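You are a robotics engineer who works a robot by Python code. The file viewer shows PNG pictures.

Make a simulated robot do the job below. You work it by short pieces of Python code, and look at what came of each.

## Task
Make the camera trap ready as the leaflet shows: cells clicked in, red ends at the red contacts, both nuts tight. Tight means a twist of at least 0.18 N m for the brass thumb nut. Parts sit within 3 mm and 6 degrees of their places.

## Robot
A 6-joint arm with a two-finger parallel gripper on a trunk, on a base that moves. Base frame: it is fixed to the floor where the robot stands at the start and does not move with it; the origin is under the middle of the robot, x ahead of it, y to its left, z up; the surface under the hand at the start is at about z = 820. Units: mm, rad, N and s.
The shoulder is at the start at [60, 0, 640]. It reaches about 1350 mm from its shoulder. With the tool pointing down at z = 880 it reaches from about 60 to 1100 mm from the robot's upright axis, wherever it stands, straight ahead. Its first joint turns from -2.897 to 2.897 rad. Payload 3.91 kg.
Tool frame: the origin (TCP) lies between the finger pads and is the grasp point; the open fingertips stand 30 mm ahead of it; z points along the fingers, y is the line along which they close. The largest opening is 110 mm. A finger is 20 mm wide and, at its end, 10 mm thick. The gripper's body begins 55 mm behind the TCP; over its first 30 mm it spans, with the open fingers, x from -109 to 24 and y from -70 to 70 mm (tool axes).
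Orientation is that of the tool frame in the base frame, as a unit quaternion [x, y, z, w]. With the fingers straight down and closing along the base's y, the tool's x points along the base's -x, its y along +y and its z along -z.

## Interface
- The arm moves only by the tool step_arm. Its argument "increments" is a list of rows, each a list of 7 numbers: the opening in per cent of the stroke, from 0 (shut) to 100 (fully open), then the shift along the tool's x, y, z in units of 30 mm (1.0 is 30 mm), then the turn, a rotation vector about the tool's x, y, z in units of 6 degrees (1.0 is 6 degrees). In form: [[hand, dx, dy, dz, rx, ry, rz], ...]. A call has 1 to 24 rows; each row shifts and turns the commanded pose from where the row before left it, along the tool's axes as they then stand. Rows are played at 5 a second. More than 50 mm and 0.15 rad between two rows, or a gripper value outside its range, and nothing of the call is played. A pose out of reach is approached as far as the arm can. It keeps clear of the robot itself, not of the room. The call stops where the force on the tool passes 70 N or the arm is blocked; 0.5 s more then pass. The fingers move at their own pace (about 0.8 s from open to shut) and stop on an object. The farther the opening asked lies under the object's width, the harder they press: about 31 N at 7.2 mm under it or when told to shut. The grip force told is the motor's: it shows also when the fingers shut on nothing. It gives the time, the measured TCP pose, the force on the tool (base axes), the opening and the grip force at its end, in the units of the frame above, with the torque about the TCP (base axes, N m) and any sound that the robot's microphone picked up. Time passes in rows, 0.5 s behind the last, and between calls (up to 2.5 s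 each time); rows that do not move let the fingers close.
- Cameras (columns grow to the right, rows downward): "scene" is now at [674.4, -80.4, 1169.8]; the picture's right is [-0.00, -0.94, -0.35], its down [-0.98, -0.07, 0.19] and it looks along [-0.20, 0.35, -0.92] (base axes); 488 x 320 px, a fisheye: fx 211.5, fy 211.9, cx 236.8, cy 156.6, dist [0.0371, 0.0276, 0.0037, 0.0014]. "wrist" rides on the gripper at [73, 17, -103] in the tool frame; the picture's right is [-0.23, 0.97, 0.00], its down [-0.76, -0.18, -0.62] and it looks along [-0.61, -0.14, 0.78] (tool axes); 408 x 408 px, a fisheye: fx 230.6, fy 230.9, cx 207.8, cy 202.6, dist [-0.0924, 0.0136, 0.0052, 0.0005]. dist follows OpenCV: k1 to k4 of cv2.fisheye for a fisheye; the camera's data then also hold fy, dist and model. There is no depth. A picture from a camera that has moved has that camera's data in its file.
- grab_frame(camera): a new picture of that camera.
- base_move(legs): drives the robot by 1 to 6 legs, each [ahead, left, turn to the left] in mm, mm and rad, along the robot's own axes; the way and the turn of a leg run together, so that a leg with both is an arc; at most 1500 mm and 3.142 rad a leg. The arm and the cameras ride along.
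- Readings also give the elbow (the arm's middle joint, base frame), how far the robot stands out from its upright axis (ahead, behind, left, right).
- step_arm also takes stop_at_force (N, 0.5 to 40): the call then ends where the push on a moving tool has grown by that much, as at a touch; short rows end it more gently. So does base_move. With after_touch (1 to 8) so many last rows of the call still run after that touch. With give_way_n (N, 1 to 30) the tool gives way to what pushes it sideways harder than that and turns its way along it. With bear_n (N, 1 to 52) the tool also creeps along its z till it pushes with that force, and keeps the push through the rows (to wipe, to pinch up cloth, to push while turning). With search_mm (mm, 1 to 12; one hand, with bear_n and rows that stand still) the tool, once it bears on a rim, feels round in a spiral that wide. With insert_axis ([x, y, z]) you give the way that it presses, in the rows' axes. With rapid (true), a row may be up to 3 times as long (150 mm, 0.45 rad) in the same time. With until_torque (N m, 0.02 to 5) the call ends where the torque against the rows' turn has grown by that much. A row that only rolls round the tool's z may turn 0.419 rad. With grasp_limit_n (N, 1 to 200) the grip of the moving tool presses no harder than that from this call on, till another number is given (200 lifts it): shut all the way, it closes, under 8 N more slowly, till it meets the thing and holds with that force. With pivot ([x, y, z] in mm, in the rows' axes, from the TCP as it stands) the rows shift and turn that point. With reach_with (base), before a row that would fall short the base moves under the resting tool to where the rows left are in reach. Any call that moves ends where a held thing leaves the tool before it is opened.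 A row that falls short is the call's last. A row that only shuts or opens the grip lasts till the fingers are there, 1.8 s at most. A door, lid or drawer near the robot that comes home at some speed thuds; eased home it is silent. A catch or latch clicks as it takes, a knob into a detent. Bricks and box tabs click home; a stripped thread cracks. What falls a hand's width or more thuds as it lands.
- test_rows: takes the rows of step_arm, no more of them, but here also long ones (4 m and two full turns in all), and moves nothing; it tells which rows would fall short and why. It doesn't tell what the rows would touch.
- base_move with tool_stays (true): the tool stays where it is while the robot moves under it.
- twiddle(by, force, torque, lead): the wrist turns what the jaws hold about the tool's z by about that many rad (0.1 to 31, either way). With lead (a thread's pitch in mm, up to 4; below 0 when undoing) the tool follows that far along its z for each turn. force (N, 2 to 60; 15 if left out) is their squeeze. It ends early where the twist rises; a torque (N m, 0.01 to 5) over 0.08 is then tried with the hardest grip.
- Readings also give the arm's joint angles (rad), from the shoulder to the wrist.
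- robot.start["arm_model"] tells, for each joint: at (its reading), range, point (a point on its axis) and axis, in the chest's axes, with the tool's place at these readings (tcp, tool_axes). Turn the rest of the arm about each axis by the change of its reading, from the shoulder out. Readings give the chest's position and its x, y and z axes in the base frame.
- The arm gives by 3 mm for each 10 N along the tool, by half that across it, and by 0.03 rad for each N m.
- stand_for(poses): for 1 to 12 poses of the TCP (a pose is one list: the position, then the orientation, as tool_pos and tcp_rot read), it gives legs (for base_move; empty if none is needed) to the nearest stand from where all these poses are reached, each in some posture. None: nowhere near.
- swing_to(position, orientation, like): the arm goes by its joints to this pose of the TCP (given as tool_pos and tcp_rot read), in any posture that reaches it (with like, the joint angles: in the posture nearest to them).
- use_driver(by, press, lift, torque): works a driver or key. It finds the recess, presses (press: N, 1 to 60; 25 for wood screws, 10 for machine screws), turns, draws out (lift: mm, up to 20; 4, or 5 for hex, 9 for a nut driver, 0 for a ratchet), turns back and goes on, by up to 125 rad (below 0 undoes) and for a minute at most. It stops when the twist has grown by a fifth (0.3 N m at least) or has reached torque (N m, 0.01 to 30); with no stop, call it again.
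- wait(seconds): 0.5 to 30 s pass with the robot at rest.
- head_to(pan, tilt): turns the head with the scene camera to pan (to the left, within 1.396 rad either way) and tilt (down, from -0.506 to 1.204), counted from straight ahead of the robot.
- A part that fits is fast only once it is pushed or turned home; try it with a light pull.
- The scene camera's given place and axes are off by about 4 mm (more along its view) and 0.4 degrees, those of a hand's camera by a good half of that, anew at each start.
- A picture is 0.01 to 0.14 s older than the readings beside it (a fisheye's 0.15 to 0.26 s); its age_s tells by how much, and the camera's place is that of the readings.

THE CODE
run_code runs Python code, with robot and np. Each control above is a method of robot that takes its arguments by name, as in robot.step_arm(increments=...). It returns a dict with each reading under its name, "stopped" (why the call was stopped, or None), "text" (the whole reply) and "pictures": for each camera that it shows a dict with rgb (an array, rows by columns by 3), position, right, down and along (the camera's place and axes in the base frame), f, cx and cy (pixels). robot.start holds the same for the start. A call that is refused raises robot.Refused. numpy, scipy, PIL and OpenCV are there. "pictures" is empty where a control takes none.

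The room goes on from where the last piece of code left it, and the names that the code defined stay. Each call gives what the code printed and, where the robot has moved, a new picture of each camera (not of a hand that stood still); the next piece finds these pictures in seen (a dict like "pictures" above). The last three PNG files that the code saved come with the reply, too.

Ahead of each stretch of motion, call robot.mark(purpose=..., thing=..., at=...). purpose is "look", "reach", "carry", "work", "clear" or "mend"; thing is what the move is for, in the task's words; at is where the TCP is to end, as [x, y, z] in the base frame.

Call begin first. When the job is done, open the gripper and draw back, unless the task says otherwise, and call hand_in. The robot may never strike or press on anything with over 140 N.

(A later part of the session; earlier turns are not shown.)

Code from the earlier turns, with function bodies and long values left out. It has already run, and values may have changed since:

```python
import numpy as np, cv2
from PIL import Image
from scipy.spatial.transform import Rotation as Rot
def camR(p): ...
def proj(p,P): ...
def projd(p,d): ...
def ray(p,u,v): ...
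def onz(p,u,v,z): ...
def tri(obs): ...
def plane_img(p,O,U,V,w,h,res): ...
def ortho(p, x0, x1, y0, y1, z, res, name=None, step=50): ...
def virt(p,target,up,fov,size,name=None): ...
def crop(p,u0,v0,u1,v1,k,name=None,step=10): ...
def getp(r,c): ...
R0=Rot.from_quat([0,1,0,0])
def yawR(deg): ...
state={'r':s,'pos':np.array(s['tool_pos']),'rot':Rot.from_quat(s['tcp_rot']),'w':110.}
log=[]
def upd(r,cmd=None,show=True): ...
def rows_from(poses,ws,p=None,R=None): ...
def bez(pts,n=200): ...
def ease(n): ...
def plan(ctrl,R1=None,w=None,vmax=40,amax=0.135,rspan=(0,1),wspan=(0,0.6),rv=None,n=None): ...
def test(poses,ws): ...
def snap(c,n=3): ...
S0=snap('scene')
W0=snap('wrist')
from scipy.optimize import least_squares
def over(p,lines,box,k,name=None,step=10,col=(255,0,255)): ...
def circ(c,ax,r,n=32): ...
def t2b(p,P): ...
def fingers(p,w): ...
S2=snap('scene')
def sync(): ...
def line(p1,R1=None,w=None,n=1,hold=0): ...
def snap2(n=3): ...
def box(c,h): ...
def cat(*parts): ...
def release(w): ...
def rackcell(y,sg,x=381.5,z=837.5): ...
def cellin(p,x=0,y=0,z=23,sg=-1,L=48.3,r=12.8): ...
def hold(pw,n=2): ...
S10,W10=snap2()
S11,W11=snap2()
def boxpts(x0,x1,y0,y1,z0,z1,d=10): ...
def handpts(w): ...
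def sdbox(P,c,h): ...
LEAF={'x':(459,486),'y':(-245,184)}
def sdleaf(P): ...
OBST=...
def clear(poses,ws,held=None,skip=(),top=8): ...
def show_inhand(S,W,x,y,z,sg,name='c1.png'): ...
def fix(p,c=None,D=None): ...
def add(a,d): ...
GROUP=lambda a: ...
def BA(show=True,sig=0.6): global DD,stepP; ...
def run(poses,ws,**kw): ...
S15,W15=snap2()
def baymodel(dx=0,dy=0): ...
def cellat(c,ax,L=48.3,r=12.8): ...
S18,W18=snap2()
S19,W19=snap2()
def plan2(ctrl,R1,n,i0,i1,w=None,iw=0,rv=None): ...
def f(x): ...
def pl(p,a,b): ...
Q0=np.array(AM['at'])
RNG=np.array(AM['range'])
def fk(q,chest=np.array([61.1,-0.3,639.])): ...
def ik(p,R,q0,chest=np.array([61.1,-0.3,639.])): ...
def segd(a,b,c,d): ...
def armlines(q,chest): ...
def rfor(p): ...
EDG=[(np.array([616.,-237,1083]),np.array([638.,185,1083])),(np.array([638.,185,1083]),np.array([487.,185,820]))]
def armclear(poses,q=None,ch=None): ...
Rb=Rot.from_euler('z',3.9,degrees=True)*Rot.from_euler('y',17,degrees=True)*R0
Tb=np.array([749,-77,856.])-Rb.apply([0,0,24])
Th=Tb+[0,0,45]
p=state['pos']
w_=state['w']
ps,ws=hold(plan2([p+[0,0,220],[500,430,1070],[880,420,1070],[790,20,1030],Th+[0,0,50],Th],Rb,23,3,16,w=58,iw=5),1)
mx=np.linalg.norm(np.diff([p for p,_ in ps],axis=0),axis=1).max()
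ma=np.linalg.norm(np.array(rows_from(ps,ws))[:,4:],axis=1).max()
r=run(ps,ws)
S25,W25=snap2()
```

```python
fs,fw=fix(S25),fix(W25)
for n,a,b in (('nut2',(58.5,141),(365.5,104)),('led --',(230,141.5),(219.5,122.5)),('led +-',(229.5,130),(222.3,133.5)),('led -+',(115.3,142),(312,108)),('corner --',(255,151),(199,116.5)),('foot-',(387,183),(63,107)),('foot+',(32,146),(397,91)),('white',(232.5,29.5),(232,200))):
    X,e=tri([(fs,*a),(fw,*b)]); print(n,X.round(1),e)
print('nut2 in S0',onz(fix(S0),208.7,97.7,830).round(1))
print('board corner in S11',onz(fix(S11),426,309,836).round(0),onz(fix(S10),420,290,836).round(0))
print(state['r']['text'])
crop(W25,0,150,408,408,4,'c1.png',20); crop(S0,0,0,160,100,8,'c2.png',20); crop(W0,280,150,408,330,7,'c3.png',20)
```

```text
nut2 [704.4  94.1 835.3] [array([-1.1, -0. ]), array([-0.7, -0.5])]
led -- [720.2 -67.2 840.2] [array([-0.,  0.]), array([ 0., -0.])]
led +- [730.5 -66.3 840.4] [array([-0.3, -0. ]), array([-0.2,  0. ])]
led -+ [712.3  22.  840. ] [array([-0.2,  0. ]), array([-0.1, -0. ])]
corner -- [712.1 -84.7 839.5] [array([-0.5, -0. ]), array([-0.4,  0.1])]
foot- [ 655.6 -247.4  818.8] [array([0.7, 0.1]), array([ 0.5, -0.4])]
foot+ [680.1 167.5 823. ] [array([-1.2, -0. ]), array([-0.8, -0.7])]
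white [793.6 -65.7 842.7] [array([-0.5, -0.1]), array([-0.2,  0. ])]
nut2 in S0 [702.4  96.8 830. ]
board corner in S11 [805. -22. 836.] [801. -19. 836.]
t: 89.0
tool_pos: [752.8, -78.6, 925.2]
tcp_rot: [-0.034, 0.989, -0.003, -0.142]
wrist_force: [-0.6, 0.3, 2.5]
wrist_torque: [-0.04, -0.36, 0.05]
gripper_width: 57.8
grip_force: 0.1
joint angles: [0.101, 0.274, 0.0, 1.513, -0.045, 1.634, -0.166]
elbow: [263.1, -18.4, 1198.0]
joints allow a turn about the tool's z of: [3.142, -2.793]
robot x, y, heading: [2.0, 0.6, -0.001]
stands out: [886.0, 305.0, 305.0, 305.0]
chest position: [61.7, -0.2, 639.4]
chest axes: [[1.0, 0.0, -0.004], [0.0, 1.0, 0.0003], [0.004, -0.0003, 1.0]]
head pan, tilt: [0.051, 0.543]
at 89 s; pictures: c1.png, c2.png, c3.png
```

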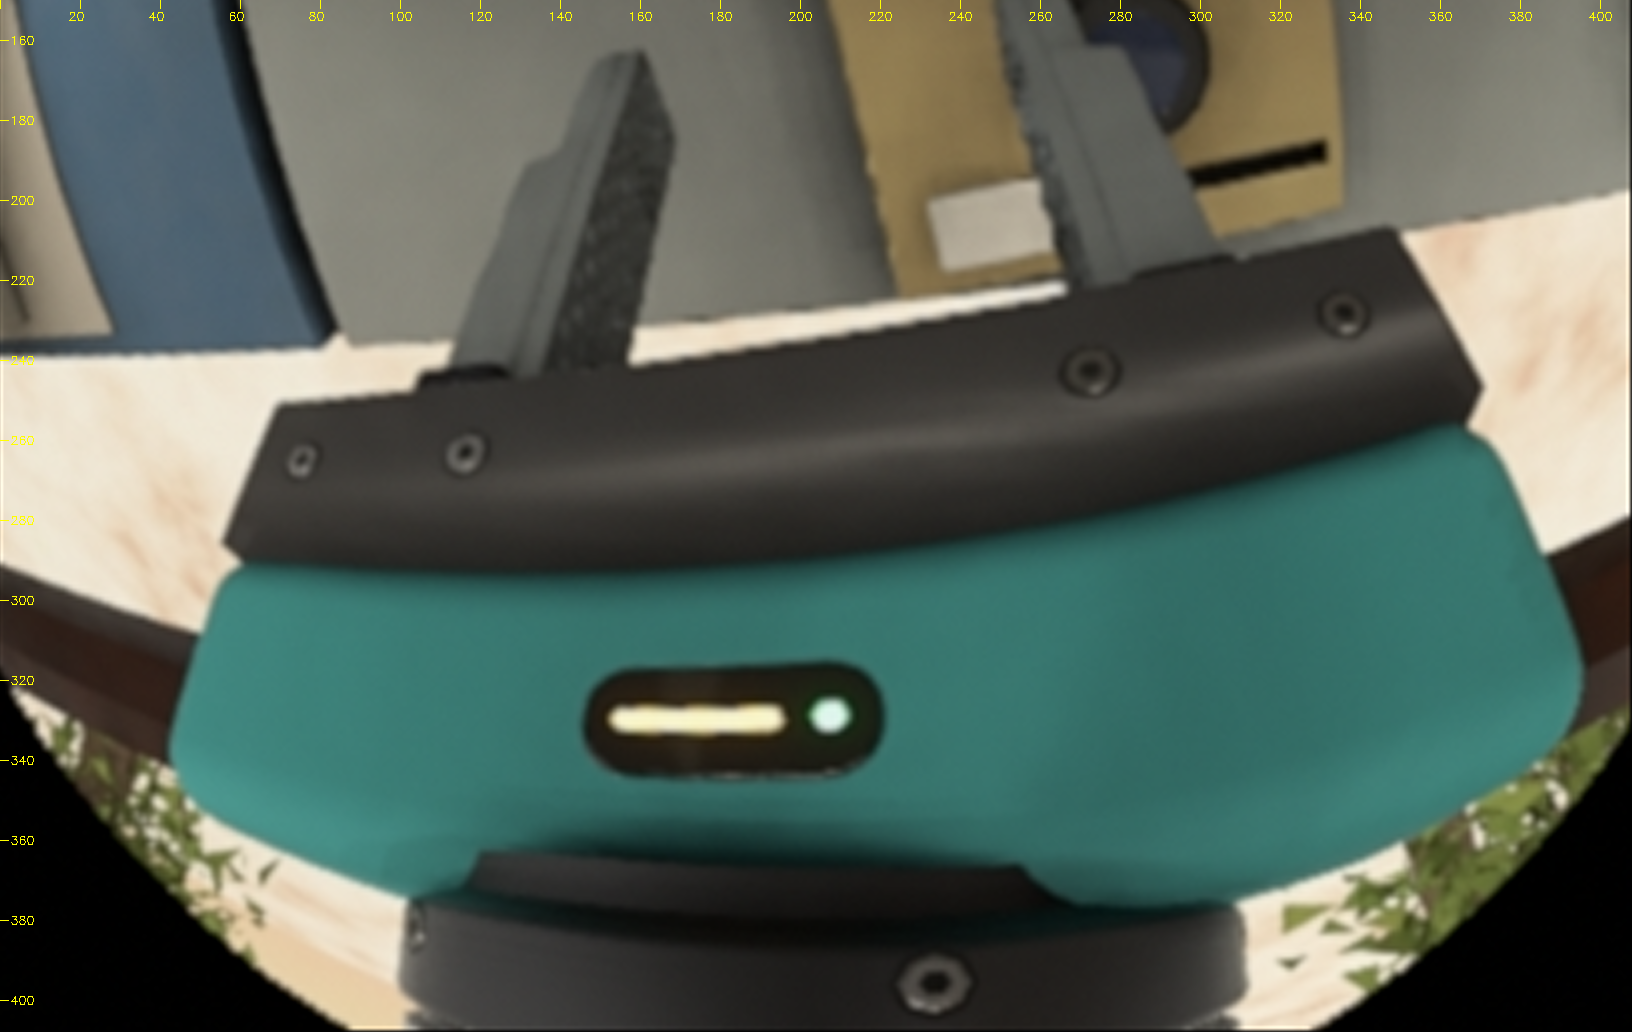

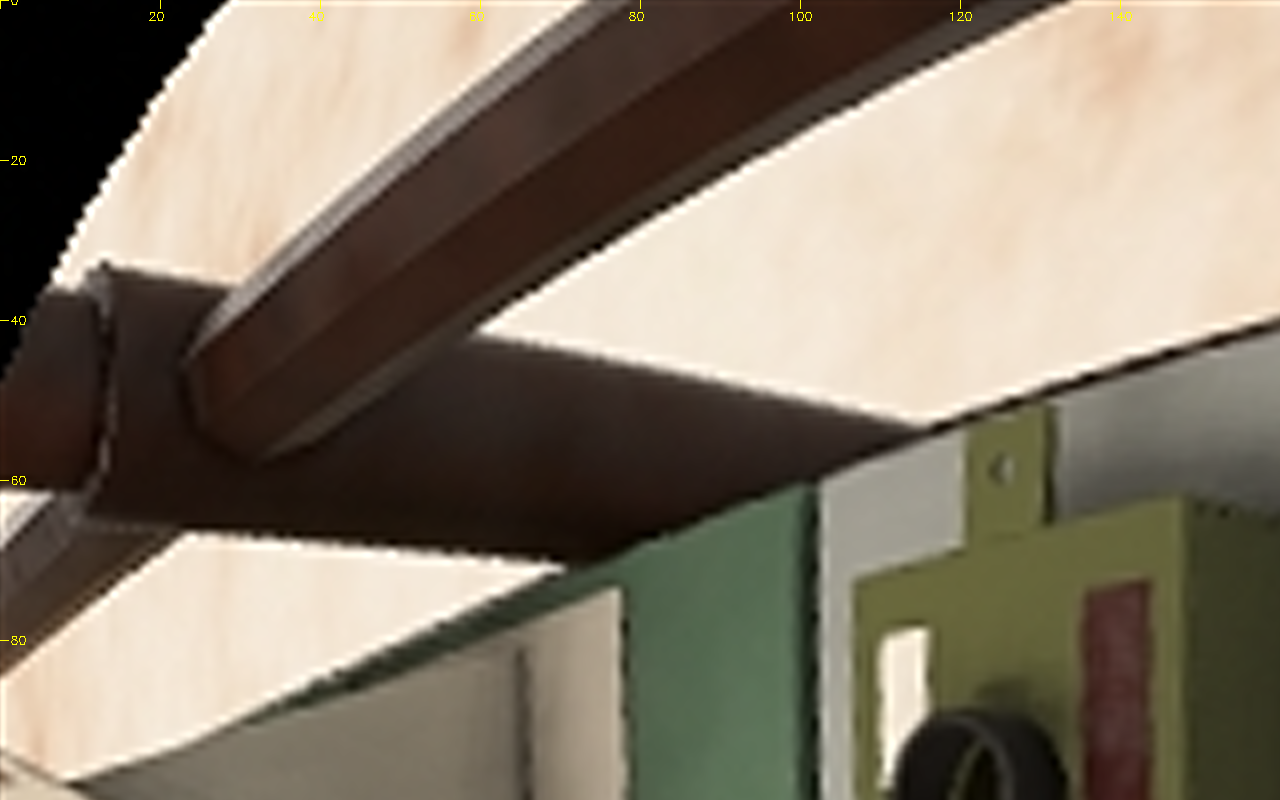

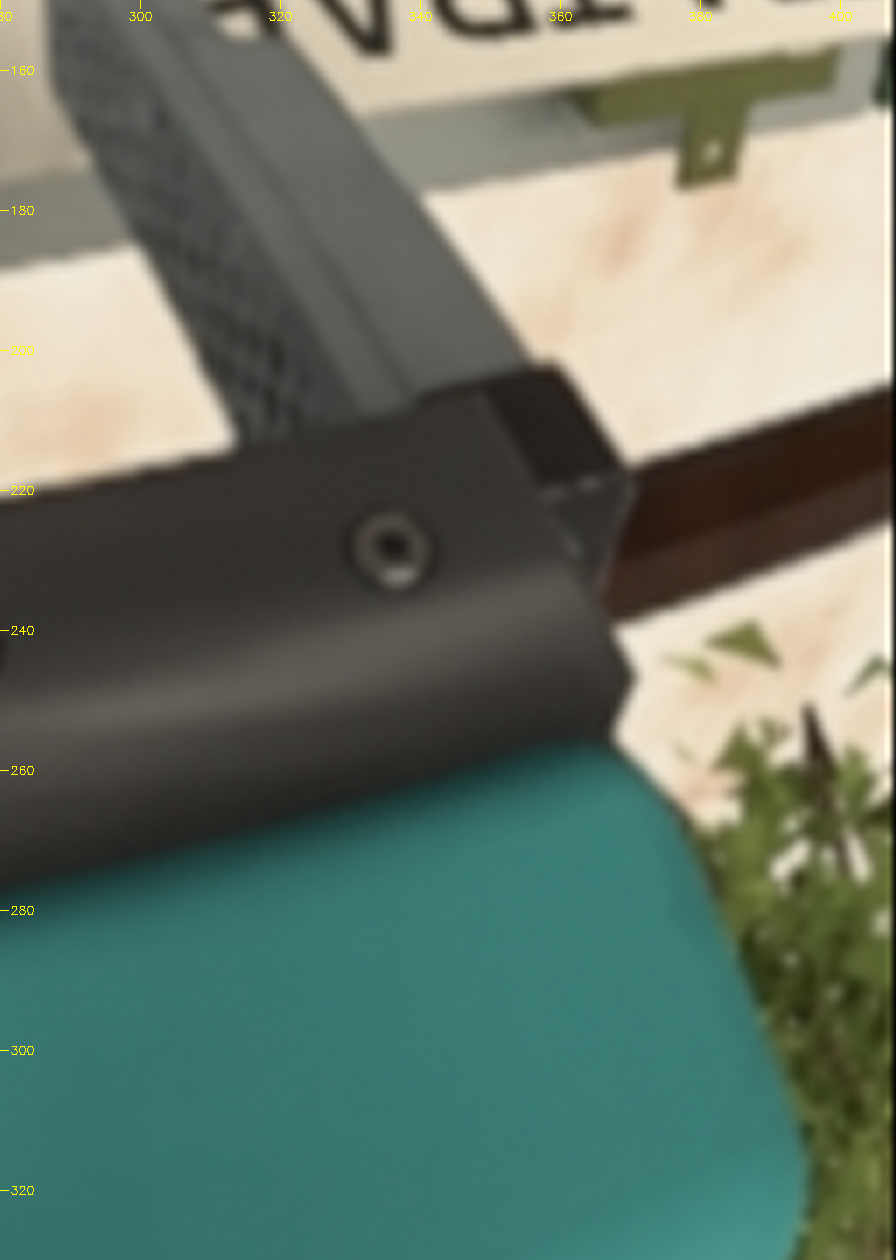

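```python
ed=[(S0,60,41.5),(S0,134,0),(S0,95,19),(S0,28,36),(S0,75,0),(W0,371,216.5),(W0,408,204.5),(W0,369,238.5),(W0,408,224),(W25,0,291),(W25,50,309),(W25,386,289),(W25,408,279),(W25,5,321),(W25,42,343),(W25,395,331)]
def f(x):
    o=[]; ax=np.array([x[3],1,0]); ax/=np.linalg.norm(ax)
    for p,u,v in ed:
        q=fix(p); d=ray(q,u,v); n=np.cross(d,ax); n/=np.linalg.norm(n); o.append(abs(n@(np.array([x[0],0,x[1]])-q['position']))-x[2])
    return np.array(o)
sol=least_squares(f,[900,1000,25,0]); print(sol.x.round(3),sol.fun.round(1))
Rt=Rot.from_quat(S25['tq']); c=Rt.inv().apply(np.array([sol.x[0]+sol.x[3]*-78,-78,sol.x[1]])-S25['tp']); print('rail centre in tool',c.round(1))
for nm,p in (('S15',S15),('S18',S18),('S19',S19)):
    print(nm,[proj(fix(p),P).round(0).tolist() for P in ([799.7,-11.6,838],[812,48,838])])
a=[crop(p,380,240,470,320,6) for p in (S11,S15,S18)]; Image.fromarray(np.hstack(a)).save('c1.png')
for r_ in log: 
    if r_['stands out'][0]>480: print(r_['tool_pos'],(Rot.from_quat(r_['tcp_rot'])*R0.inv()).as_euler('ZYX',degrees=True).round(0),r_['stands out'],r_['head pan, tilt'])
```

```text
[7.38019e+02 1.05425e+03 1.54610e+01 1.83000e-01] [-11.    0.5  -6.7  -1.9  14.3   6.7  20.   -5.6 -13.7  -0.5   0.    1.4
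   1.5  -2.2  -2.1  -0.7]
rail centre in tool [  64.5    3.  -116.2]
S15 [[428.0, 301.0], [454.0, 283.0]]
S18 [[449.0, 296.0], [475.0, 277.0]]
S19 [[456.0, 308.0], [484.0, 289.0]]
[372.4, 14.2, 1002.4] [0. 0. 0.] [493.0, 305.0, 305.0, 305.0] [0.361, 0.199]
[372.4, 14.2, 1002.5] [0. 0. 0.] [482.0, 305.0, 305.0, 305.0] [0.051, 0.543]
[383.9, 6.2, 862.0] [ 0. -0.  0.] [493.0, 305.0, 305.0, 305.0] [0.051, 0.543]
[381.7, 6.6, 863.8] [ 0. -0.  0.] [491.0, 305.0, 305.0, 305.0] [0.051, 0.543]
[471.8, 330.4, 934.2] [-90.  -0.   0.] [537.0, 305.0, 431.0, 305.0] [0.051, 0.543]
[476.4, 327.6, 892.5] [-90.  -0.   0.] [543.0, 305.0, 428.0, 305.0] [0.051, 0.543]
[475.6, 328.9, 874.3] [-90.  -1.  -0.] [545.0, 305.0, 432.0, 305.0] [0.051, 0.543]
[476.1, 330.5, 868.7] [-90.  -0.  -0.] [544.0, 305.0, 431.0, 305.0] [0.051, 0.543]
[476.0, 330.6, 868.3] [-90.  -0.  -0.] [544.0, 305.0, 431.0, 305.0] [0.051, 0.543]
[380.8, -43.6, 861.1] [-0. -0.  0.] [489.0, 305.0, 305.0, 305.0] [0.051, 0.543]
[380.7, -43.4, 861.0] [-0. -0.  0.] [489.0, 305.0, 305.0, 305.0] [0.051, 0.543]
[472.9, 270.1, 906.5] [90. -0. -2.] [532.0, 305.0, 380.0, 305.0] [0.051, 0.543]
[470.4, 270.7, 941.0] [ 90. -11.  -0.] [536.0, 305.0, 360.0, 305.0] [0.051, 0.543]
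[377.1, -45.5, 865.2] [-0.  0.  0.] [487.0, 305.0, 305.0, 305.0] [0.051, 0.543]
[376.9, -45.4, 865.1] [-0.  0.  0.] [487.0, 305.0, 305.0, 305.0] [0.051, 0.543]
[378.5, -44.9, 901.4] [-0.  0.  0.] [488.0, 305.0, 305.0, 305.0] [0.051, 0.543]
[474.4, 269.9, 893.2] [90.  0.  0.] [541.0, 305.0, 380.0, 305.0] [0.051, 0.543]
[475.6, 269.4, 871.0] [90.  0.  0.] [543.0, 305.0, 380.0, 305.0] [0.051, 0.543]
[473.4, 270.1, 869.7] [90. -0.  0.] [542.0, 305.0, 380.0, 305.0] [0.051, 0.543]
[379.5, -98.0, 864.4] [0. 0. 0.] [490.0, 305.0, 305.0, 305.0] [0.051, 0.543]
[379.3, -98.4, 864.3] [0. 0. 0.] [489.0, 305.0, 305.0, 305.0] [0.051, 0.543]
[421.6, 271.1, 892.0] [90. -0. -0.] [489.0, 305.0, 380.0, 305.0] [0.051, 0.543]
[422.6, 270.9, 869.3] [90. -0. -0.] [491.0, 305.0, 380.0, 305.0] [0.051, 0.543]
[422.5, 270.6, 869.2] [90.  0.  0.] [491.0, 305.0, 380.0, 305.0] [0.051, 0.543]
[487.7, 339.5, 1013.2] [-0. -0.  0.] [596.0, 305.0, 401.0, 305.0] [0.051, 0.543]
[585.5, 397.9, 901.1] [-106.   -0.   -0.] [651.0, 305.0, 491.0, 305.0] [0.051, 0.543]
[584.9, 399.5, 857.6] [-107.    0.   -0.] [653.0, 305.0, 490.0, 305.0] [0.051, 0.543]
[587.5, 399.1, 853.3] [-107.    0.   -0.] [657.0, 305.0, 490.0, 305.0] [0.051, 0.543]
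[422.1, 328.7, 891.3] [-90.   0.  -0.] [490.0, 305.0, 429.0, 305.0] [0.051, 0.543]
[422.9, 328.3, 867.6] [-90.   0.   0.] [491.0, 305.0, 428.0, 305.0] [0.051, 0.543]
[423.6, 328.1, 867.8] [-90.  -0.   0.] [491.0, 305.0, 428.0, 305.0] [0.051, 0.543]
[752.8, -78.6, 925.2] [ 4. 16.  0.] [886.0, 305.0, 305.0, 305.0] [0.051, 0.543]
at 89 s; pictures: c1.png
```

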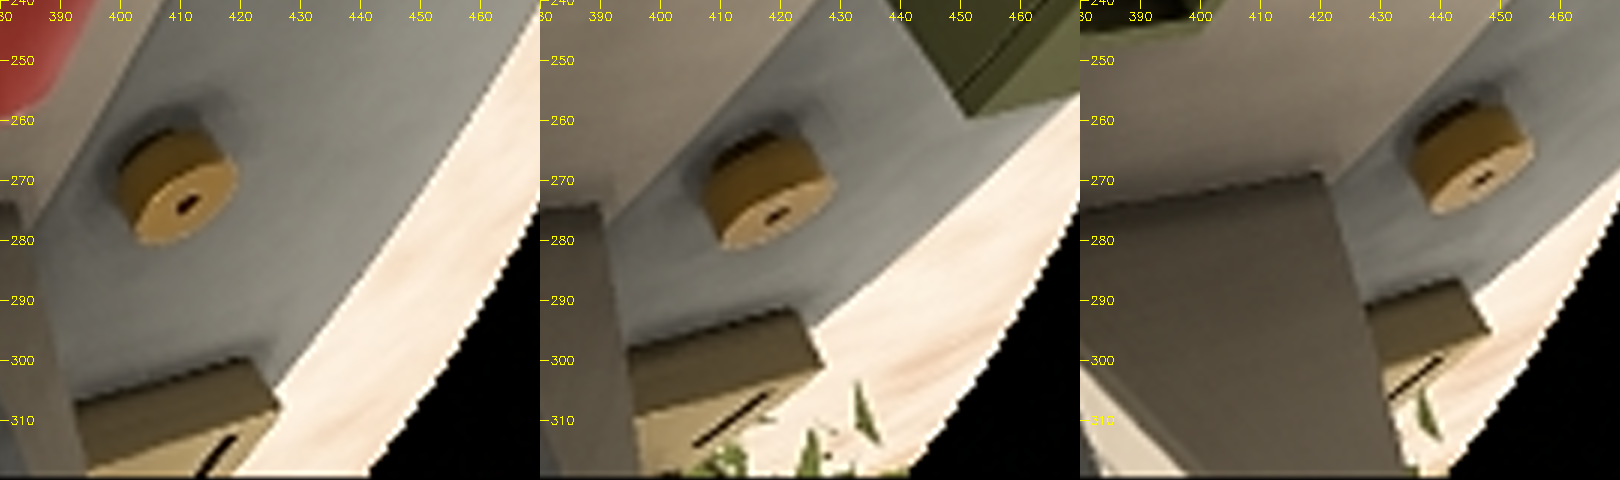

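```python
for p,u,v in ed:
    q=fix(p); d=ray(q,u,v); print(p['cam'],q['position'].round(0),(u,v),'slope deg',np.degrees(np.arctan2(d[2],d[0])).round(1),'at x=900',(q['position']+d*(900-q['position'][0])/d[0]).round(0))
sg=[1,1,1,-1,-1,1,1,-1,-1,1,1,1,1,-1,-1,-1]
def f(x):
    o=[]; ax=np.array([0,1.,0])
    for (p,u,v),k in zip(ed,sg):
        q=fix(p); d=ray(q,u,v); n=np.cross(d,ax); n/=np.linalg.norm(n); o.append(n@(np.array([x[0],0,x[1]])-q['position'])-k*x[2])
    return np.array(o)
sol=least_squares(f,[900,1000,25]); print(sol.x.round(1),sol.fun.round(1))
c=Rt.inv().apply(np.array([sol.x[0],-78,sol.x[1]])-S25['tp']); print('rail centre in tool',c.round(1))
```

```text
scene [ 673.  -81. 1165.] (60, 41.5) slope deg -50.6 at x=900 [900. 541. 888.]
scene [ 673.  -81. 1165.] (134, 0) slope deg -50.2 at x=900 [900. 227. 892.]
scene [ 673.  -81. 1165.] (95, 19) slope deg -50.1 at x=900 [900. 353. 894.]
scene [ 673.  -81. 1165.] (28, 36) slope deg -39.7 at x=900 [900. 544. 977.]
scene [ 673.  -81. 1165.] (75, 0) slope deg -40.6 at x=900 [900. 306. 970.]
wrist [ 510.  -95. 1232.] (371, 216.5) slope deg -40.0 at x=900 [900. 234. 904.]
wrist [ 510.  -95. 1232.] (408, 204.5) slope deg -40.1 at x=900 [900. 396. 903.]
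wrist [ 510.  -95. 1232.] (369, 238.5) slope deg -34.2 at x=900 [900. 190. 967.]
wrist [ 510.  -95. 1232.] (408, 224) slope deg -34.2 at x=900 [900. 341. 967.]
wrist [ 711.  -63. 1045.] (0, 291) slope deg -35.5 at x=900 [ 900. -513.  910.]
wrist [ 711.  -63. 1045.] (50, 309) slope deg -35.5 at x=900 [ 900. -329.  910.]
wrist [ 711.  -63. 1045.] (386, 289) slope deg -35.7 at x=900 [900. 109. 909.]
wrist [ 711.  -63. 1045.] (408, 279) slope deg -35.7 at x=900 [900. 153. 909.]
wrist [ 711.  -63. 1045.] (5, 321) slope deg -22.1 at x=900 [ 900. -417.  968.]
wrist [ 711.  -63. 1045.] (42, 343) slope deg -21.0 at x=900 [ 900. -304.  973.]
wrist [ 711.  -63. 1045.] (395, 331) slope deg -21.7 at x=900 [900.  89. 970.]
[885.  949.9  24.9] [ 2.5  0.5 -0.4 -5.3 -0.4  0.4  1.3  2.1  2.3 -1.5 -1.5 -0.6 -0.6  2.
 -1.7  0.9]
rail centre in tool [-119.3   -8.4  -61.4]
at 89 s; pictures: none, as the robot has not moved
```

```python
fs,fw=fix(S25),fix(W25)
topS=[(103.5,97),(108,82),(126,71.3),(150,77),(168,97),(170,112)]; botS=[(146,55),(165,62),(178,78),(180.5,88)]
topW=[(302.3,164),(300,175),(293,183)]; botW=[(266,146),(276,141.5),(288,145)]
def f(x):
    o=[np.linalg.norm(onz(fs,*uv,x[2])[:2]-x[:2])-x[3] for uv in topS]+[np.linalg.norm(onz(fs,*uv,839.5)[:2]-x[:2])-x[3] for uv in botS]
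    o+=[np.linalg.norm(onz(fw,*uv,x[2])[:2]-x[:2])-x[3] for uv in topW]+[np.linalg.norm(onz(fw,*uv,839.5)[:2]-x[:2])-x[3] for uv in botW]
    return o
sol=least_squares(f,[762,-18,860,18]); print(sol.x.round(1),sol.fun.round(1))
LC=sol.x
print('glass centre height',[ (z,onz(fs,134.5,106.5,z).round(1).tolist()) for z in (860,862,864,866)])
L_=[circ([LC[0],LC[1],LC[2]],[0,0,1],LC[3]),circ([LC[0],LC[1],839.5],[0,0,1],LC[3])]
a=over(S25,L_,(30,0,270,160),5); b=over(W25,L_,(240,120,340,220),8); Image.fromarray(np.hstack([a,b])).save('c1.png')
print('table front edge',[onz(fix(S2),*uv,819).round(0).tolist() for uv in ((130,177.5),(300,183))],onz(fix(W10),396,70,819).round(0))
for bx in (0,50,80,100):
    for by in (0,-80):
        o=[]
        for zt in (882,886,890):
            ch=np.array([61.7+bx,by,639.4]); q=ik(np.array([LC[0],LC[1],zt]),yawR(-85),Q0+[0,0,0,0,0,0,1.5],ch); _,_,P,A=fk(q,ch); u=P[3]-P[1]
            o.append('%.0f ua%.0f'%(segd(P[5]-A[4]*540,P[5],*EDG[0])[0],(P[1]+u*(820-P[1][2])/u[2])[0]))
        print(bx,by,o)
print(fk(state['r']['joint angles'],np.array(state['r']['chest position']))[0])
```

```text
[761.2 -18.8 859.7  18.5] [ 0.2 -0.7 -0.3  0.3  0.5  0.3 -0.4 -0.4 -0.   0.4  0.3  0.4  0.3 -0.9
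 -0.2  0.2]
glass centre height [(860, [759.7, -18.0, 860.0]), (862, [761.1, -19.3, 862.0]), (864, [762.5, -20.6, 864.0]), (866, [763.9, -21.8, 866.0])]
table front edge [[256.0, 183.0, 819.0], [257.0, -57.0, 819.0]] [261. 213. 819.]
0 0 ['45 ua113', '48 ua112', '51 ua112']
0 -80 ['45 ua113', '48 ua113', '51 ua113']
50 0 ['48 ua147', '51 ua147', '53 ua146']
50 -80 ['48 ua148', '51 ua147', '54 ua147']
80 0 ['49 ua168', '52 ua168', '55 ua167']
80 -80 ['49 ua169', '52 ua168', '55 ua168']
100 0 ['49 ua182', '52 ua182', '55 ua181']
100 -80 ['50 ua183', '53 ua182', '56 ua182']
[747.72728702 -78.87687383 931.02336675]
at 89 s; pictures: c1.png
```

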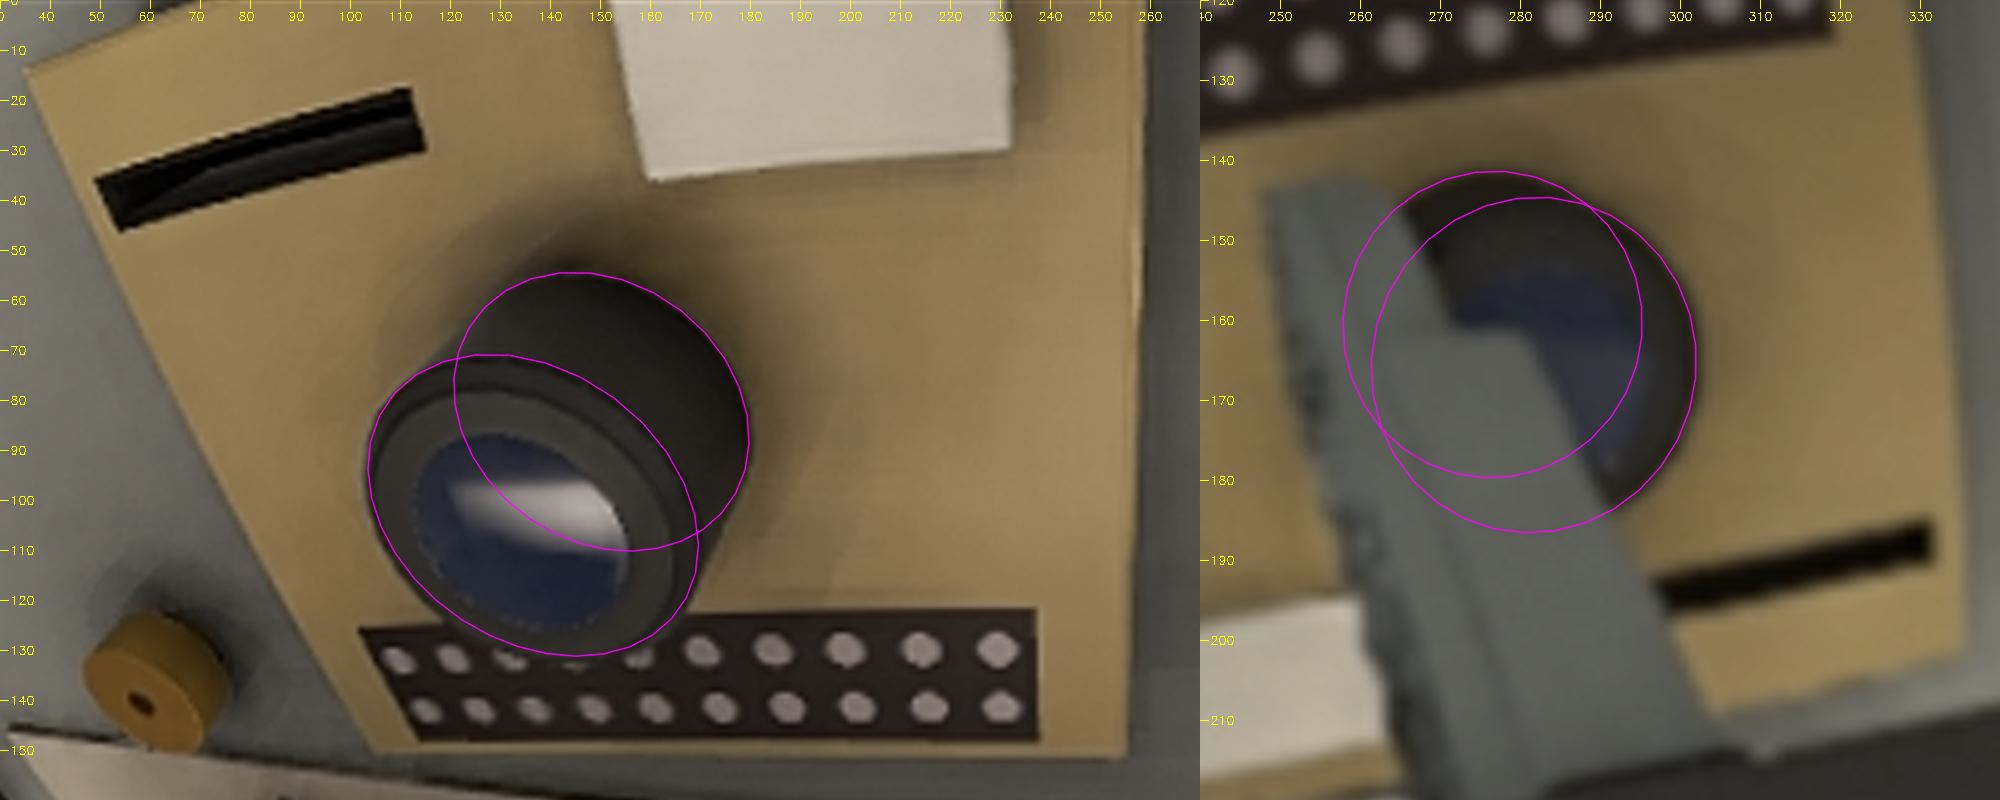

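```python
OBST['rail']=lambda P:np.hypot(P[:,0]-885,P[:,2]-950)-26
def handpts(w):
    return {'fing':np.vstack([boxpts(-10,10,w/2,w/2+10,8,30,5),boxpts(-10,10,-w/2-10,-w/2,8,30,5),boxpts(-10,10,w/2,w/2+18,-55,8),boxpts(-10,10,-w/2-18,-w/2,-55,8)]),
    'body':np.vstack([boxpts(-26,26,-70,70,-110,-55),boxpts(-35,35,-35,35,-200,-110)]),'head':np.vstack([boxpts(-109,-24,-30,35,-130,-70),boxpts(-85,-35,-25,30,-70,-35)]),'wcam':boxpts(30,101,-15,48,-140,-80)}
OBST['lens']=lambda P:np.maximum(np.hypot(P[:,0]-761.2,P[:,1]+18.8)-18.5,P[:,2]-862)
Rg=yawR(-85); T=np.array([763.5,-17.5,892.])
n=14; pp,_=plan([[748,-70,935],[750,-20,935],T+[0,0,18],T],Rg,n=n)
ps=[]
for i,(p,_) in enumerate(pp):
    pit=17*max(0,1-(i+1)/4); yw=3.9+(-85-3.9)*np.clip((i+0.5)/11.5,0,1)
    ps.append((p,Rot.from_euler('z',yw,degrees=True)*Rot.from_euler('y',pit,degrees=True)*R0))
ps,ws=hold((ps,[54]*n),2)
print(np.linalg.norm(np.array(rows_from(ps,ws))[:,4:],axis=1).round(2))
clear(ps[:1],ws[:1]); clear(ps,ws); armclear(ps)
for i,(p,R) in enumerate(ps): print(int(OBST['rail'](R.apply(np.vstack(list(handpts(54).values())))+p).min()),end=' ')
```

```text
[0.96 1.47 1.47 1.47 1.29 1.29 1.29 1.29 1.29 1.29 1.29 1.29 0.   0.
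 0.   0.  ]
clearance: head/rail -13@0, fing/lens 31@0, wcam/leaf 36@0, body/rail 63@0, fing/table 73@0, head/lens 73@0, fing/leaf 76@0, fing/rail 80@0
clearance: head/rail -13@0, fing/lens 6@13, wcam/leaf 13@3, body/rail 24@13, body/leaf 36@9, fing/table 42@13, fing/rail 50@13, wcam/rail 53@13
arm axis to leaflet [80, 81, 81, 80, 79, 78, 77, 74, 70, 66, 61, 57, 54, 53, 53, 53] upper arm x max 124 joint margin 0.44 q [0.02 0.21 0.   1.66 0.   1.28 1.46]
-4 6 15 19 21 23 26 29 31 26 23 24 23 23 23 23
at 89 s; pictures: none, as the robot has not moved
```

```python
n=15; pp,_=plan([[752,-70,938],[755,-20,935],T+[0,0,18],T],Rg,n=n)
ps=[]
for i,(p,_) in enumerate(pp):
    pit=17*max(0,1-(i+1)/5); yw=3.9+(-85-3.9)*np.clip((i+0.3)/12.3,0,1)
    ps.append((p,Rot.from_euler('z',yw,degrees=True)*Rot.from_euler('y',pit,degrees=True)*R0))
ps,ws=hold((ps,[54]*n),2)
assert np.linalg.norm(np.array(rows_from(ps,ws))[:,4:],axis=1).max()<1.43
clear(ps,ws); print([int(OBST['rail'](R.apply(np.vstack(list(handpts(54).values())))+p).min()) for p,R in ps])
robot.mark(purpose='reach',thing='board',at=[761,-19,880])
r=run(ps,ws); print(r['chest position'],r['chest axes'])
S26,W26=snap2()
a=over(S26,L_+fingers(S26,54),(130,40,400,260),4); b=over(W26,L_+fingers(W26,54),(120,80,290,226.7),6); Image.fromarray(np.hstack([a[:880],b[:880]])).save('c1.png')
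```

```text
clearance: head/rail -13@0, fing/lens 6@14, wcam/leaf 17@4, body/rail 23@11, body/leaf 37@11, fing/table 42@14, fing/rail 50@13, wcam/rail 53@14
[-7, 2, 11, 14, 18, 19, 21, 24, 28, 28, 24, 23, 23, 23, 23, 23, 23]
t 93.3 pos [762.8, -18.3, 892.2] ypr [-84.97   0.15   0.33] F [0.7, 0.0, -0.3] T [0.0, -0.01, 0.04] w 54.0 g 0.1 stop: None
   > mean force: [-0.15, -0.14, -0.02]
   > joints allow a turn about the tool's z of: [1.396, -4.363]
[61.7, -0.1, 639.4] [[1.0, 0.0, -0.0039], [0.0, 1.0, 0.0001], [0.0039, -0.0001, 1.0]]
tool est [762.6 -18.4 891.2] dev [[0.1, 0.2, -1.0], [0.3, -0.4, 0.6], [-0.4, 0.2, 0.5]] cmd [763.5 -17.5 892. ]
at 93 s; pictures: scene, wrist
```

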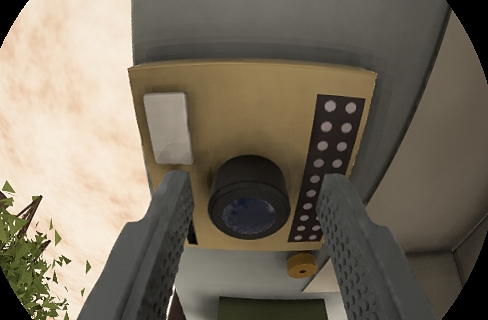

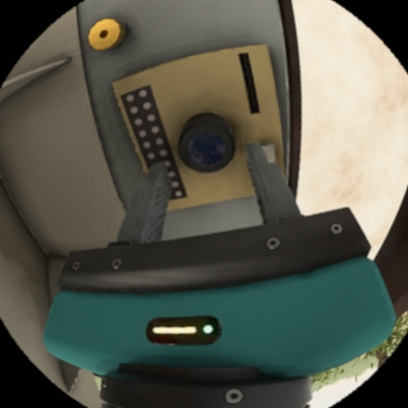

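```python
L_=[circ([LC[0],LC[1],LC[2]],[0,0,1],LC[3]),circ([LC[0],LC[1],839.5],[0,0,1],LC[3])]
a=over(S26,L_+fingers(S26,54),(110,40,400,260),4); b=over(W26,L_+fingers(W26,54),(100,35,300,211),5); Image.fromarray(np.hstack([a[:880],b[:880]])).save('d1.png')
fs,fw=fix(S26),fix(W26); fs25,fw25=fix(S25),fix(W25)
print('foot corner now',onz(fw25,397,91,822).round(1),'gusset tip',onz(fw,70,60,823).round(1),onz(fw25,349,68,823).round(1))
```

```text
foot corner now [680.7 170.3 822. ] gusset tip [662.9  85.8 823. ] [662.8  87.1 823. ]
at 93 s; pictures: none, as the robot has not moved
```

View /workdir/runs/start0/d1.png

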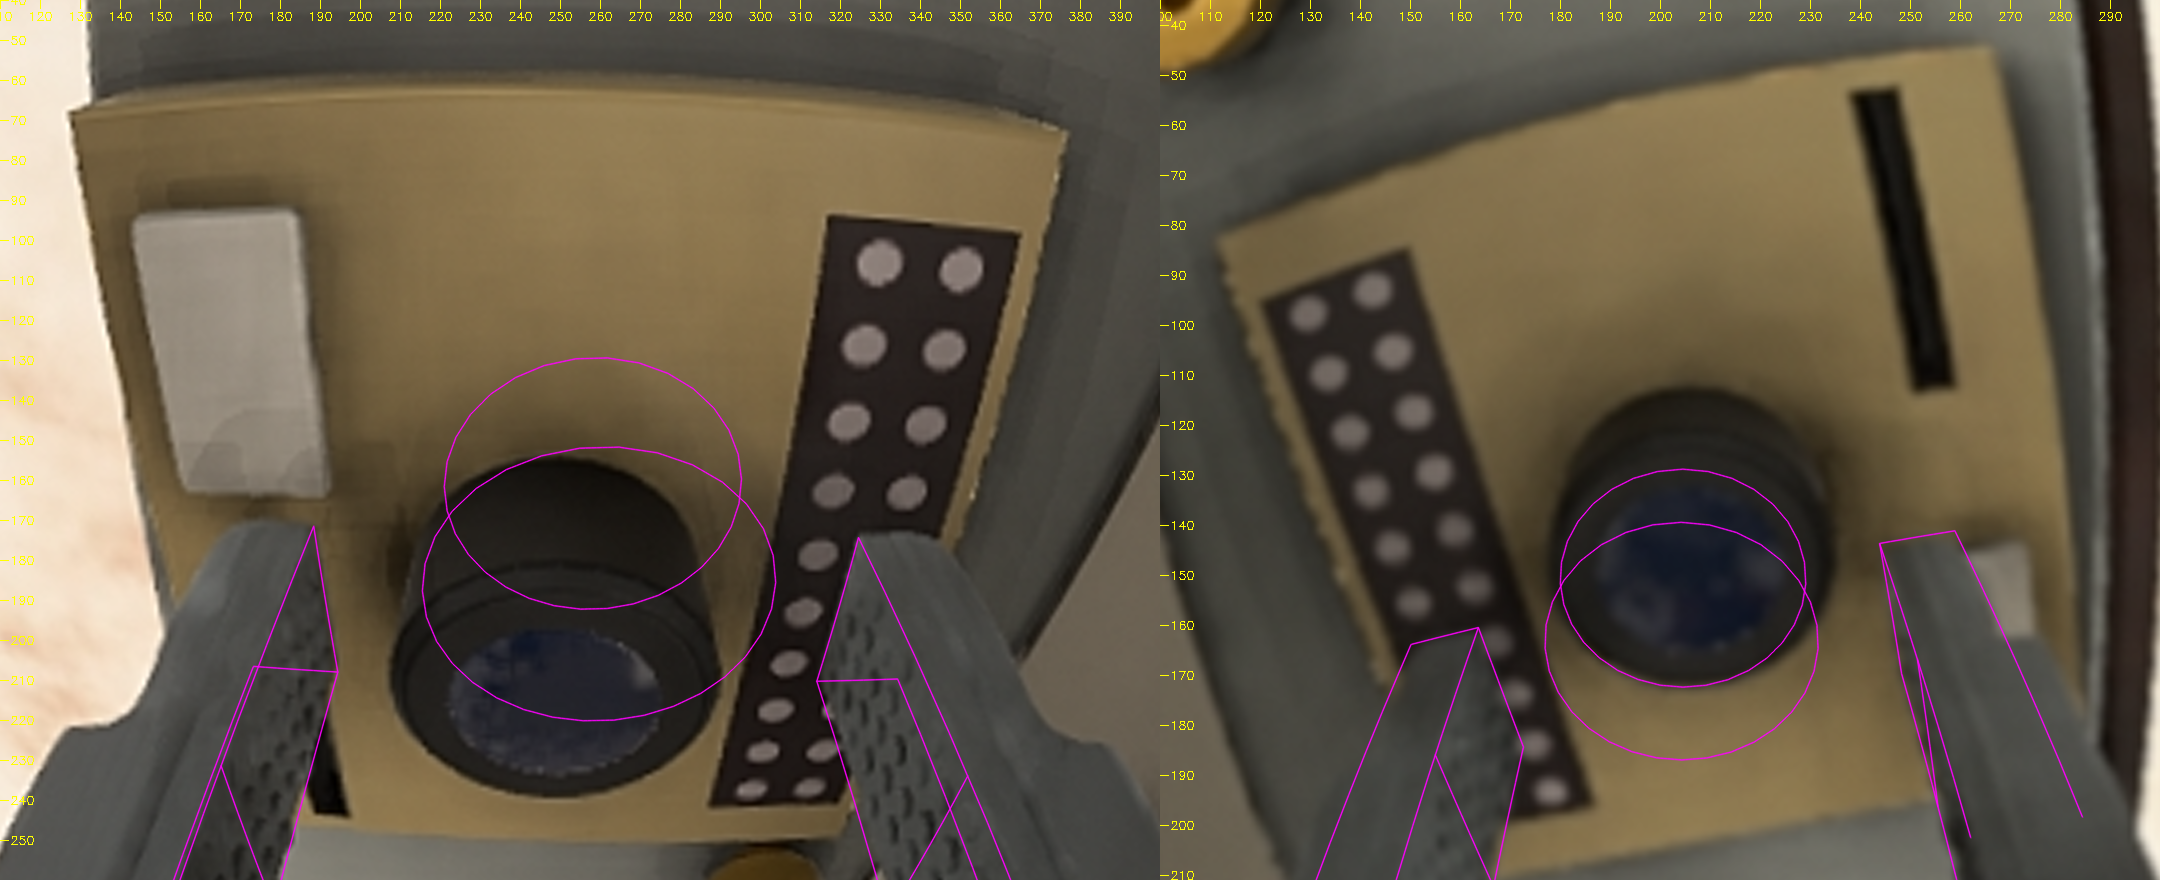

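```python
fs,fw=fix(S26),fix(W26)
LED={}
for n,a,b in (('led in +y',(297.8,237.3),(142.5,93)),('led out +y',(312.3,236.8),(129.8,97.6)),('led in -y',(330,105.5),(178.3,193.2)),('corner +x+y',(185,246),(266.5,44.5)),('slot +y',(197.3,244),(238,53.5)),('nut2',(302,271),(103.5,33.5))):
    X,e=tri([(fs,*a),(fw,*b)]); LED[n]=X; print(n,X.round(1),e)
zt=839.7
C=np.array([onz(fs,127.3,68.5,zt),onz(fs,377,72.5,zt),onz(fw,111,82.5,zt),onz(fw,266.5,44.5,zt)]); print(C.round(1),C.mean(0).round(1),np.linalg.norm(C-np.roll(C,1,0),axis=1).round(1))
print('yaw',[np.degrees(np.arctan2(*(C[i]-C[j])[[1,0]])).round(1) for i,j in ((0,1),(3,2),(2,1),(3,0))], np.degrees(np.arctan2(*(LED['led in +y']-LED['led in -y'])[[1,0]])).round(1))
topS=[(207.5,208),(222,186),(249,181),(278,188),(290.3,210)]; botS=[(249,154.3),(226,162),(272,162)]
topW=[(178,148),(234.7,144),(206,171.7),(186,163),(227,162)]; botW=[(206,112.3),(190,118),(222,118)]
def f(x):
    o=[np.linalg.norm(onz(fs,*uv,x[2])[:2]-x[:2])-x[3] for uv in topS]+[np.linalg.norm(onz(fs,*uv,zt)[:2]-x[:2])-x[3] for uv in botS]
    o+=[np.linalg.norm(onz(fw,*uv,x[2])[:2]-x[:2])-x[3] for uv in topW]+[np.linalg.norm(onz(fw,*uv,zt)[:2]-x[:2])-x[3] for uv in botW]
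    return o
sol=least_squares(f,[763,-6,860,18]); LC=sol.x; print(LC.round(1),sol.fun.round(1))
slot=np.array([onz(fw,*uv,zt) for uv in ((238,53.3),(247.5,52.3),(259,112.3),(250.3,113.3))]); print('slot',slot.round(1))
a=snap('scene',1); print('still?',np.abs(a['rgb'].astype(int)-S26['rgb']).mean())
```

```text
led in +y [726.1  35.4 840.5] [array([0.3, 0. ]), array([ 0.2, -0.1])]
led out +y [716.   34.5 840.5] [array([0.2, 0. ]), array([ 0.2, -0.1])]
led in -y [734.  -53.1 840.9] [array([ 0.1, -0. ]), array([ 0.1, -0. ])]
corner +x+y [808.8  59.9 840.1] [array([-7.1,  0.1]), array([-7.9, -0.4])]
slot +y [793.9  53.2 840.2] [array([-0.2, -0. ]), array([-0.2, -0. ])]
nut2 [703.9  93.4 833.9] [array([0.2, 0.1]), array([ 0.3, -0.1])]
[[824.3 -61.5 839.7]
 [714.9 -71.6 839.7]
 [704.1  50.5 839.7]
 [814.3  59.6 839.7]] [764.4  -5.8 839.7] [121.6 109.9 122.6 110.7]
yaw [np.float64(5.3), np.float64(4.8), np.float64(95.1), np.float64(94.7)] 95.1
[764.4  -6.  860.3  18.1] [ 0.4  0.5 -0.4  0.4  0.7 -0.2 -0.5 -0.4  0.   0.5  0.5 -0.4 -0.4 -0.1
 -0.2 -0.4]
slot [[794.1  53.4 839.7]
 [800.5  53.8 839.7]
 [804.2   8.  839.7]
 [797.8   7.7 839.7]]
still? 0.651167605874317
at 93 s; pictures: none, as the robot has not moved
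```

```python
robot.mark(purpose='reach',thing='board',at=[764.4,-5.9,880])
ps,ws=hold(plan([[765.3,-6,891],[765.3,-5,885.5]],Rg,w=50,vmax=7),1); armclear(ps)
r=run(ps,ws); print(r['chest position'],r['chest axes'][0])
if abs(r['chest axes'][0][2]+0.0039)<0.00025:
    ps,ws=line([765.3,-5,880],n=3,hold=1); armclear(ps)
    r=run(ps,ws); print(r['chest position'],r['chest axes'][0])
S27,W27=snap2()
L_=[circ([LC[0],LC[1],LC[2]],[0,0,1],LC[3]),circ([LC[0],LC[1],839.7],[0,0,1],LC[3])]
a=over(S27,L_+fingers(S27,50),(150,80,370,270),4); b=over(W27,L_+fingers(W27,50),(130,90,290,242),5); Image.fromarray(np.hstack([a[:760],b[:760]])).save('c1.png')
```

```text
arm axis to leaflet [52, 51, 48, 48] upper arm x max 114 joint margin 0.73 q [0.01 0.21 0.   1.66 0.   1.27 1.48]
t 94.4 pos [763.4, -7.5, 887.2] ypr [-84.97   0.15   0.33] F [0.2, -0.7, 0.9] T [-0.04, -0.04, 0.0] w 49.6 g 0.1 stop: None
   > joints allow a turn about the tool's z of: [1.396, -4.363]
[61.7, 0.0, 639.4] [1.0, 0.0, -0.004]
arm axis to leaflet [47, 46, 44, 44] upper arm x max 114 joint margin 0.74 q [0.01 0.22 0.   1.67 0.   1.26 1.48]
t 95.3 pos [765.0, -4.2, 883.0] ypr [-84.97   0.15   0.33] F [-0.2, 0.0, -0.8] T [0.03, 0.01, 0.01] w 49.6 g 0.0 stop: None
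   > joints allow a turn about the tool's z of: [1.396, -4.363]
   > the forearm leant on something, up to 10 N
[61.4, 0.0, 639.5] [1.0, 0.0, -0.0034]
tool est [765.2  -4.9 882.1] dev [[0.7, -0.1, -0.8], [-0.2, -0.9, 1.0], [-0.5, 1.0, -0.2]] cmd [765.3  -5.  880. ]
at 95 s; pictures: scene, wrist, c1.png
```

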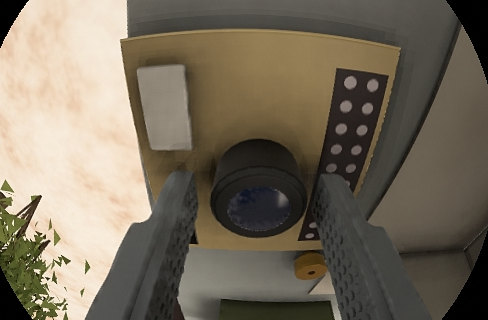

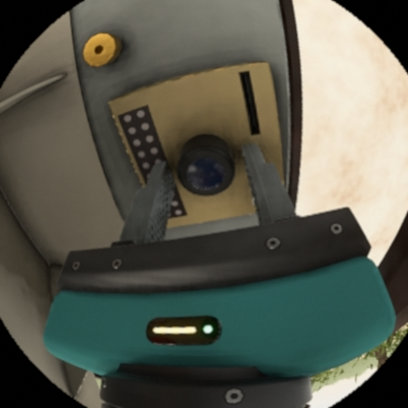

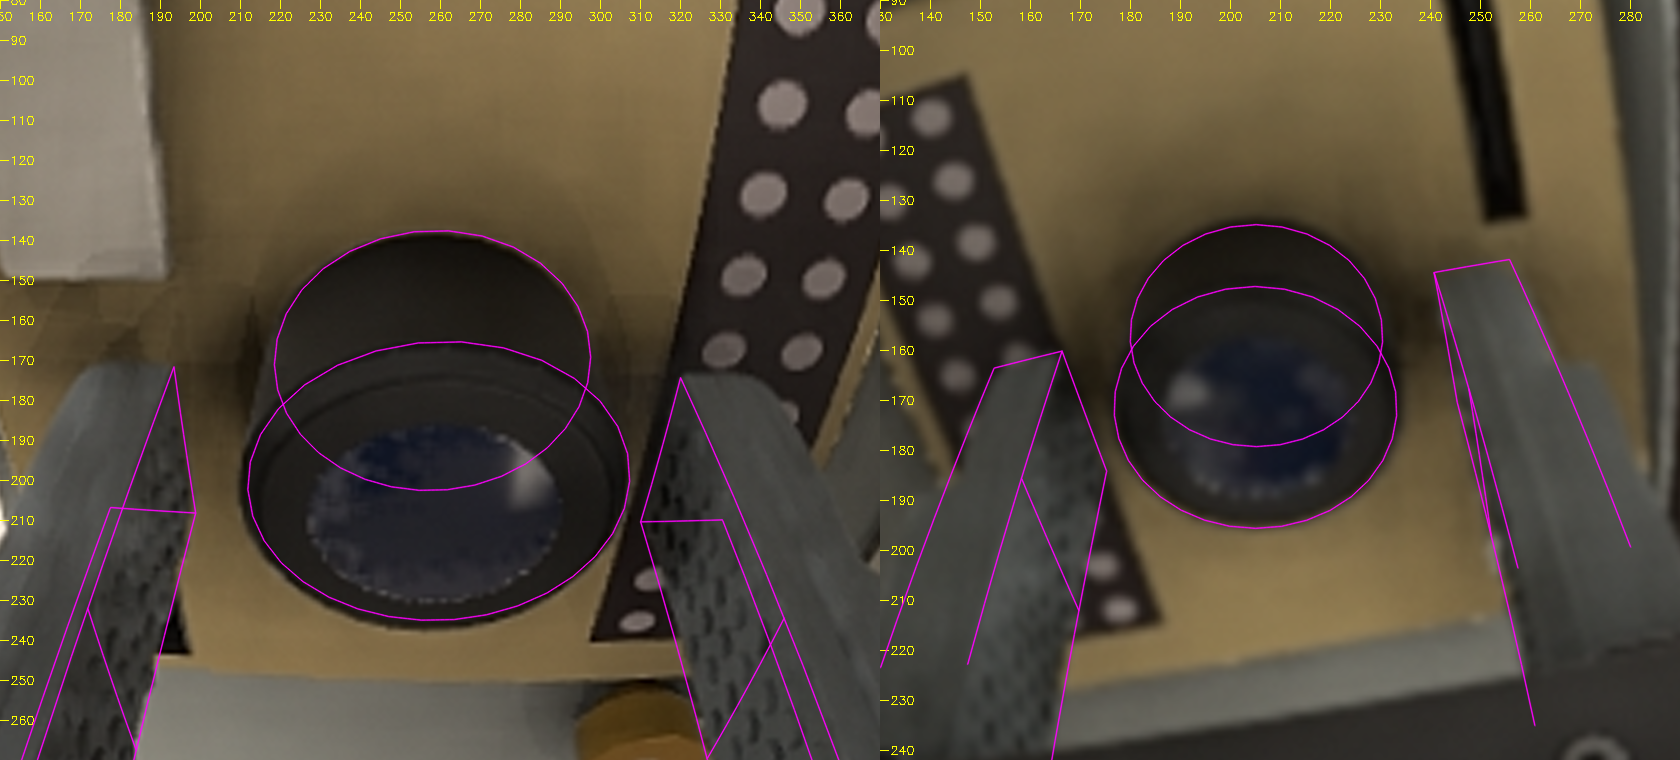

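```python
robot.mark(purpose='reach',thing='board',at=[764.5,-5.5,883])
ps,ws=line([764.8,-5.6,882],w=0,n=1,hold=1)
r=run(ps,ws); print(r['chest axes'][0])
robot.mark(purpose='carry',thing='board',at=[764,0,915])
ps,ws=hold(plan([[765,-5.6,900],[764,0,915]],vmax=12),1)
r=run(ps,ws); print(r['chest axes'][0])
S28,W28=snap2()
a=crop(S28,100,10,420,270,3.2); b=crop(W28,90,40,300,248,4); Image.fromarray(np.hstack([a[:830],b[:830]])).save('c1.png')
```

```text
t 96.4 pos [764.8, -4.7, 883.1] ypr [-84.97   0.15   0.33] F [-0.5, 0.2, 0.2] T [0.0, -0.01, 0.03] w 37.1 g 31.0 stop: None
   > joints allow a turn about the tool's z of: [1.396, -4.363]
   > the forearm leant on something, up to 10 N
[1.0, 0.0, -0.0037]
t 97.7 pos [761.6, 0.5, 916.8] ypr [-84.97   0.15   0.33] F [-0.1, 0.2, -2.6] T [-0.06, 0.0, 0.03] w 37.1 g 30.8 stop: None
   > joints allow a turn about the tool's z of: [1.396, -4.363]
   > the forearm leant on something, up to 9 N
[1.0, 0.0, -0.0041]
tool est [7.625e+02 7.000e-01 9.161e+02] dev [[-0.1, -0.9, -0.7], [-0.4, -0.1, 0.6], [0.6, 1.0, 0.0]] cmd [764.   0. 915.]
at 98 s; pictures: scene, wrist, c1.png
```

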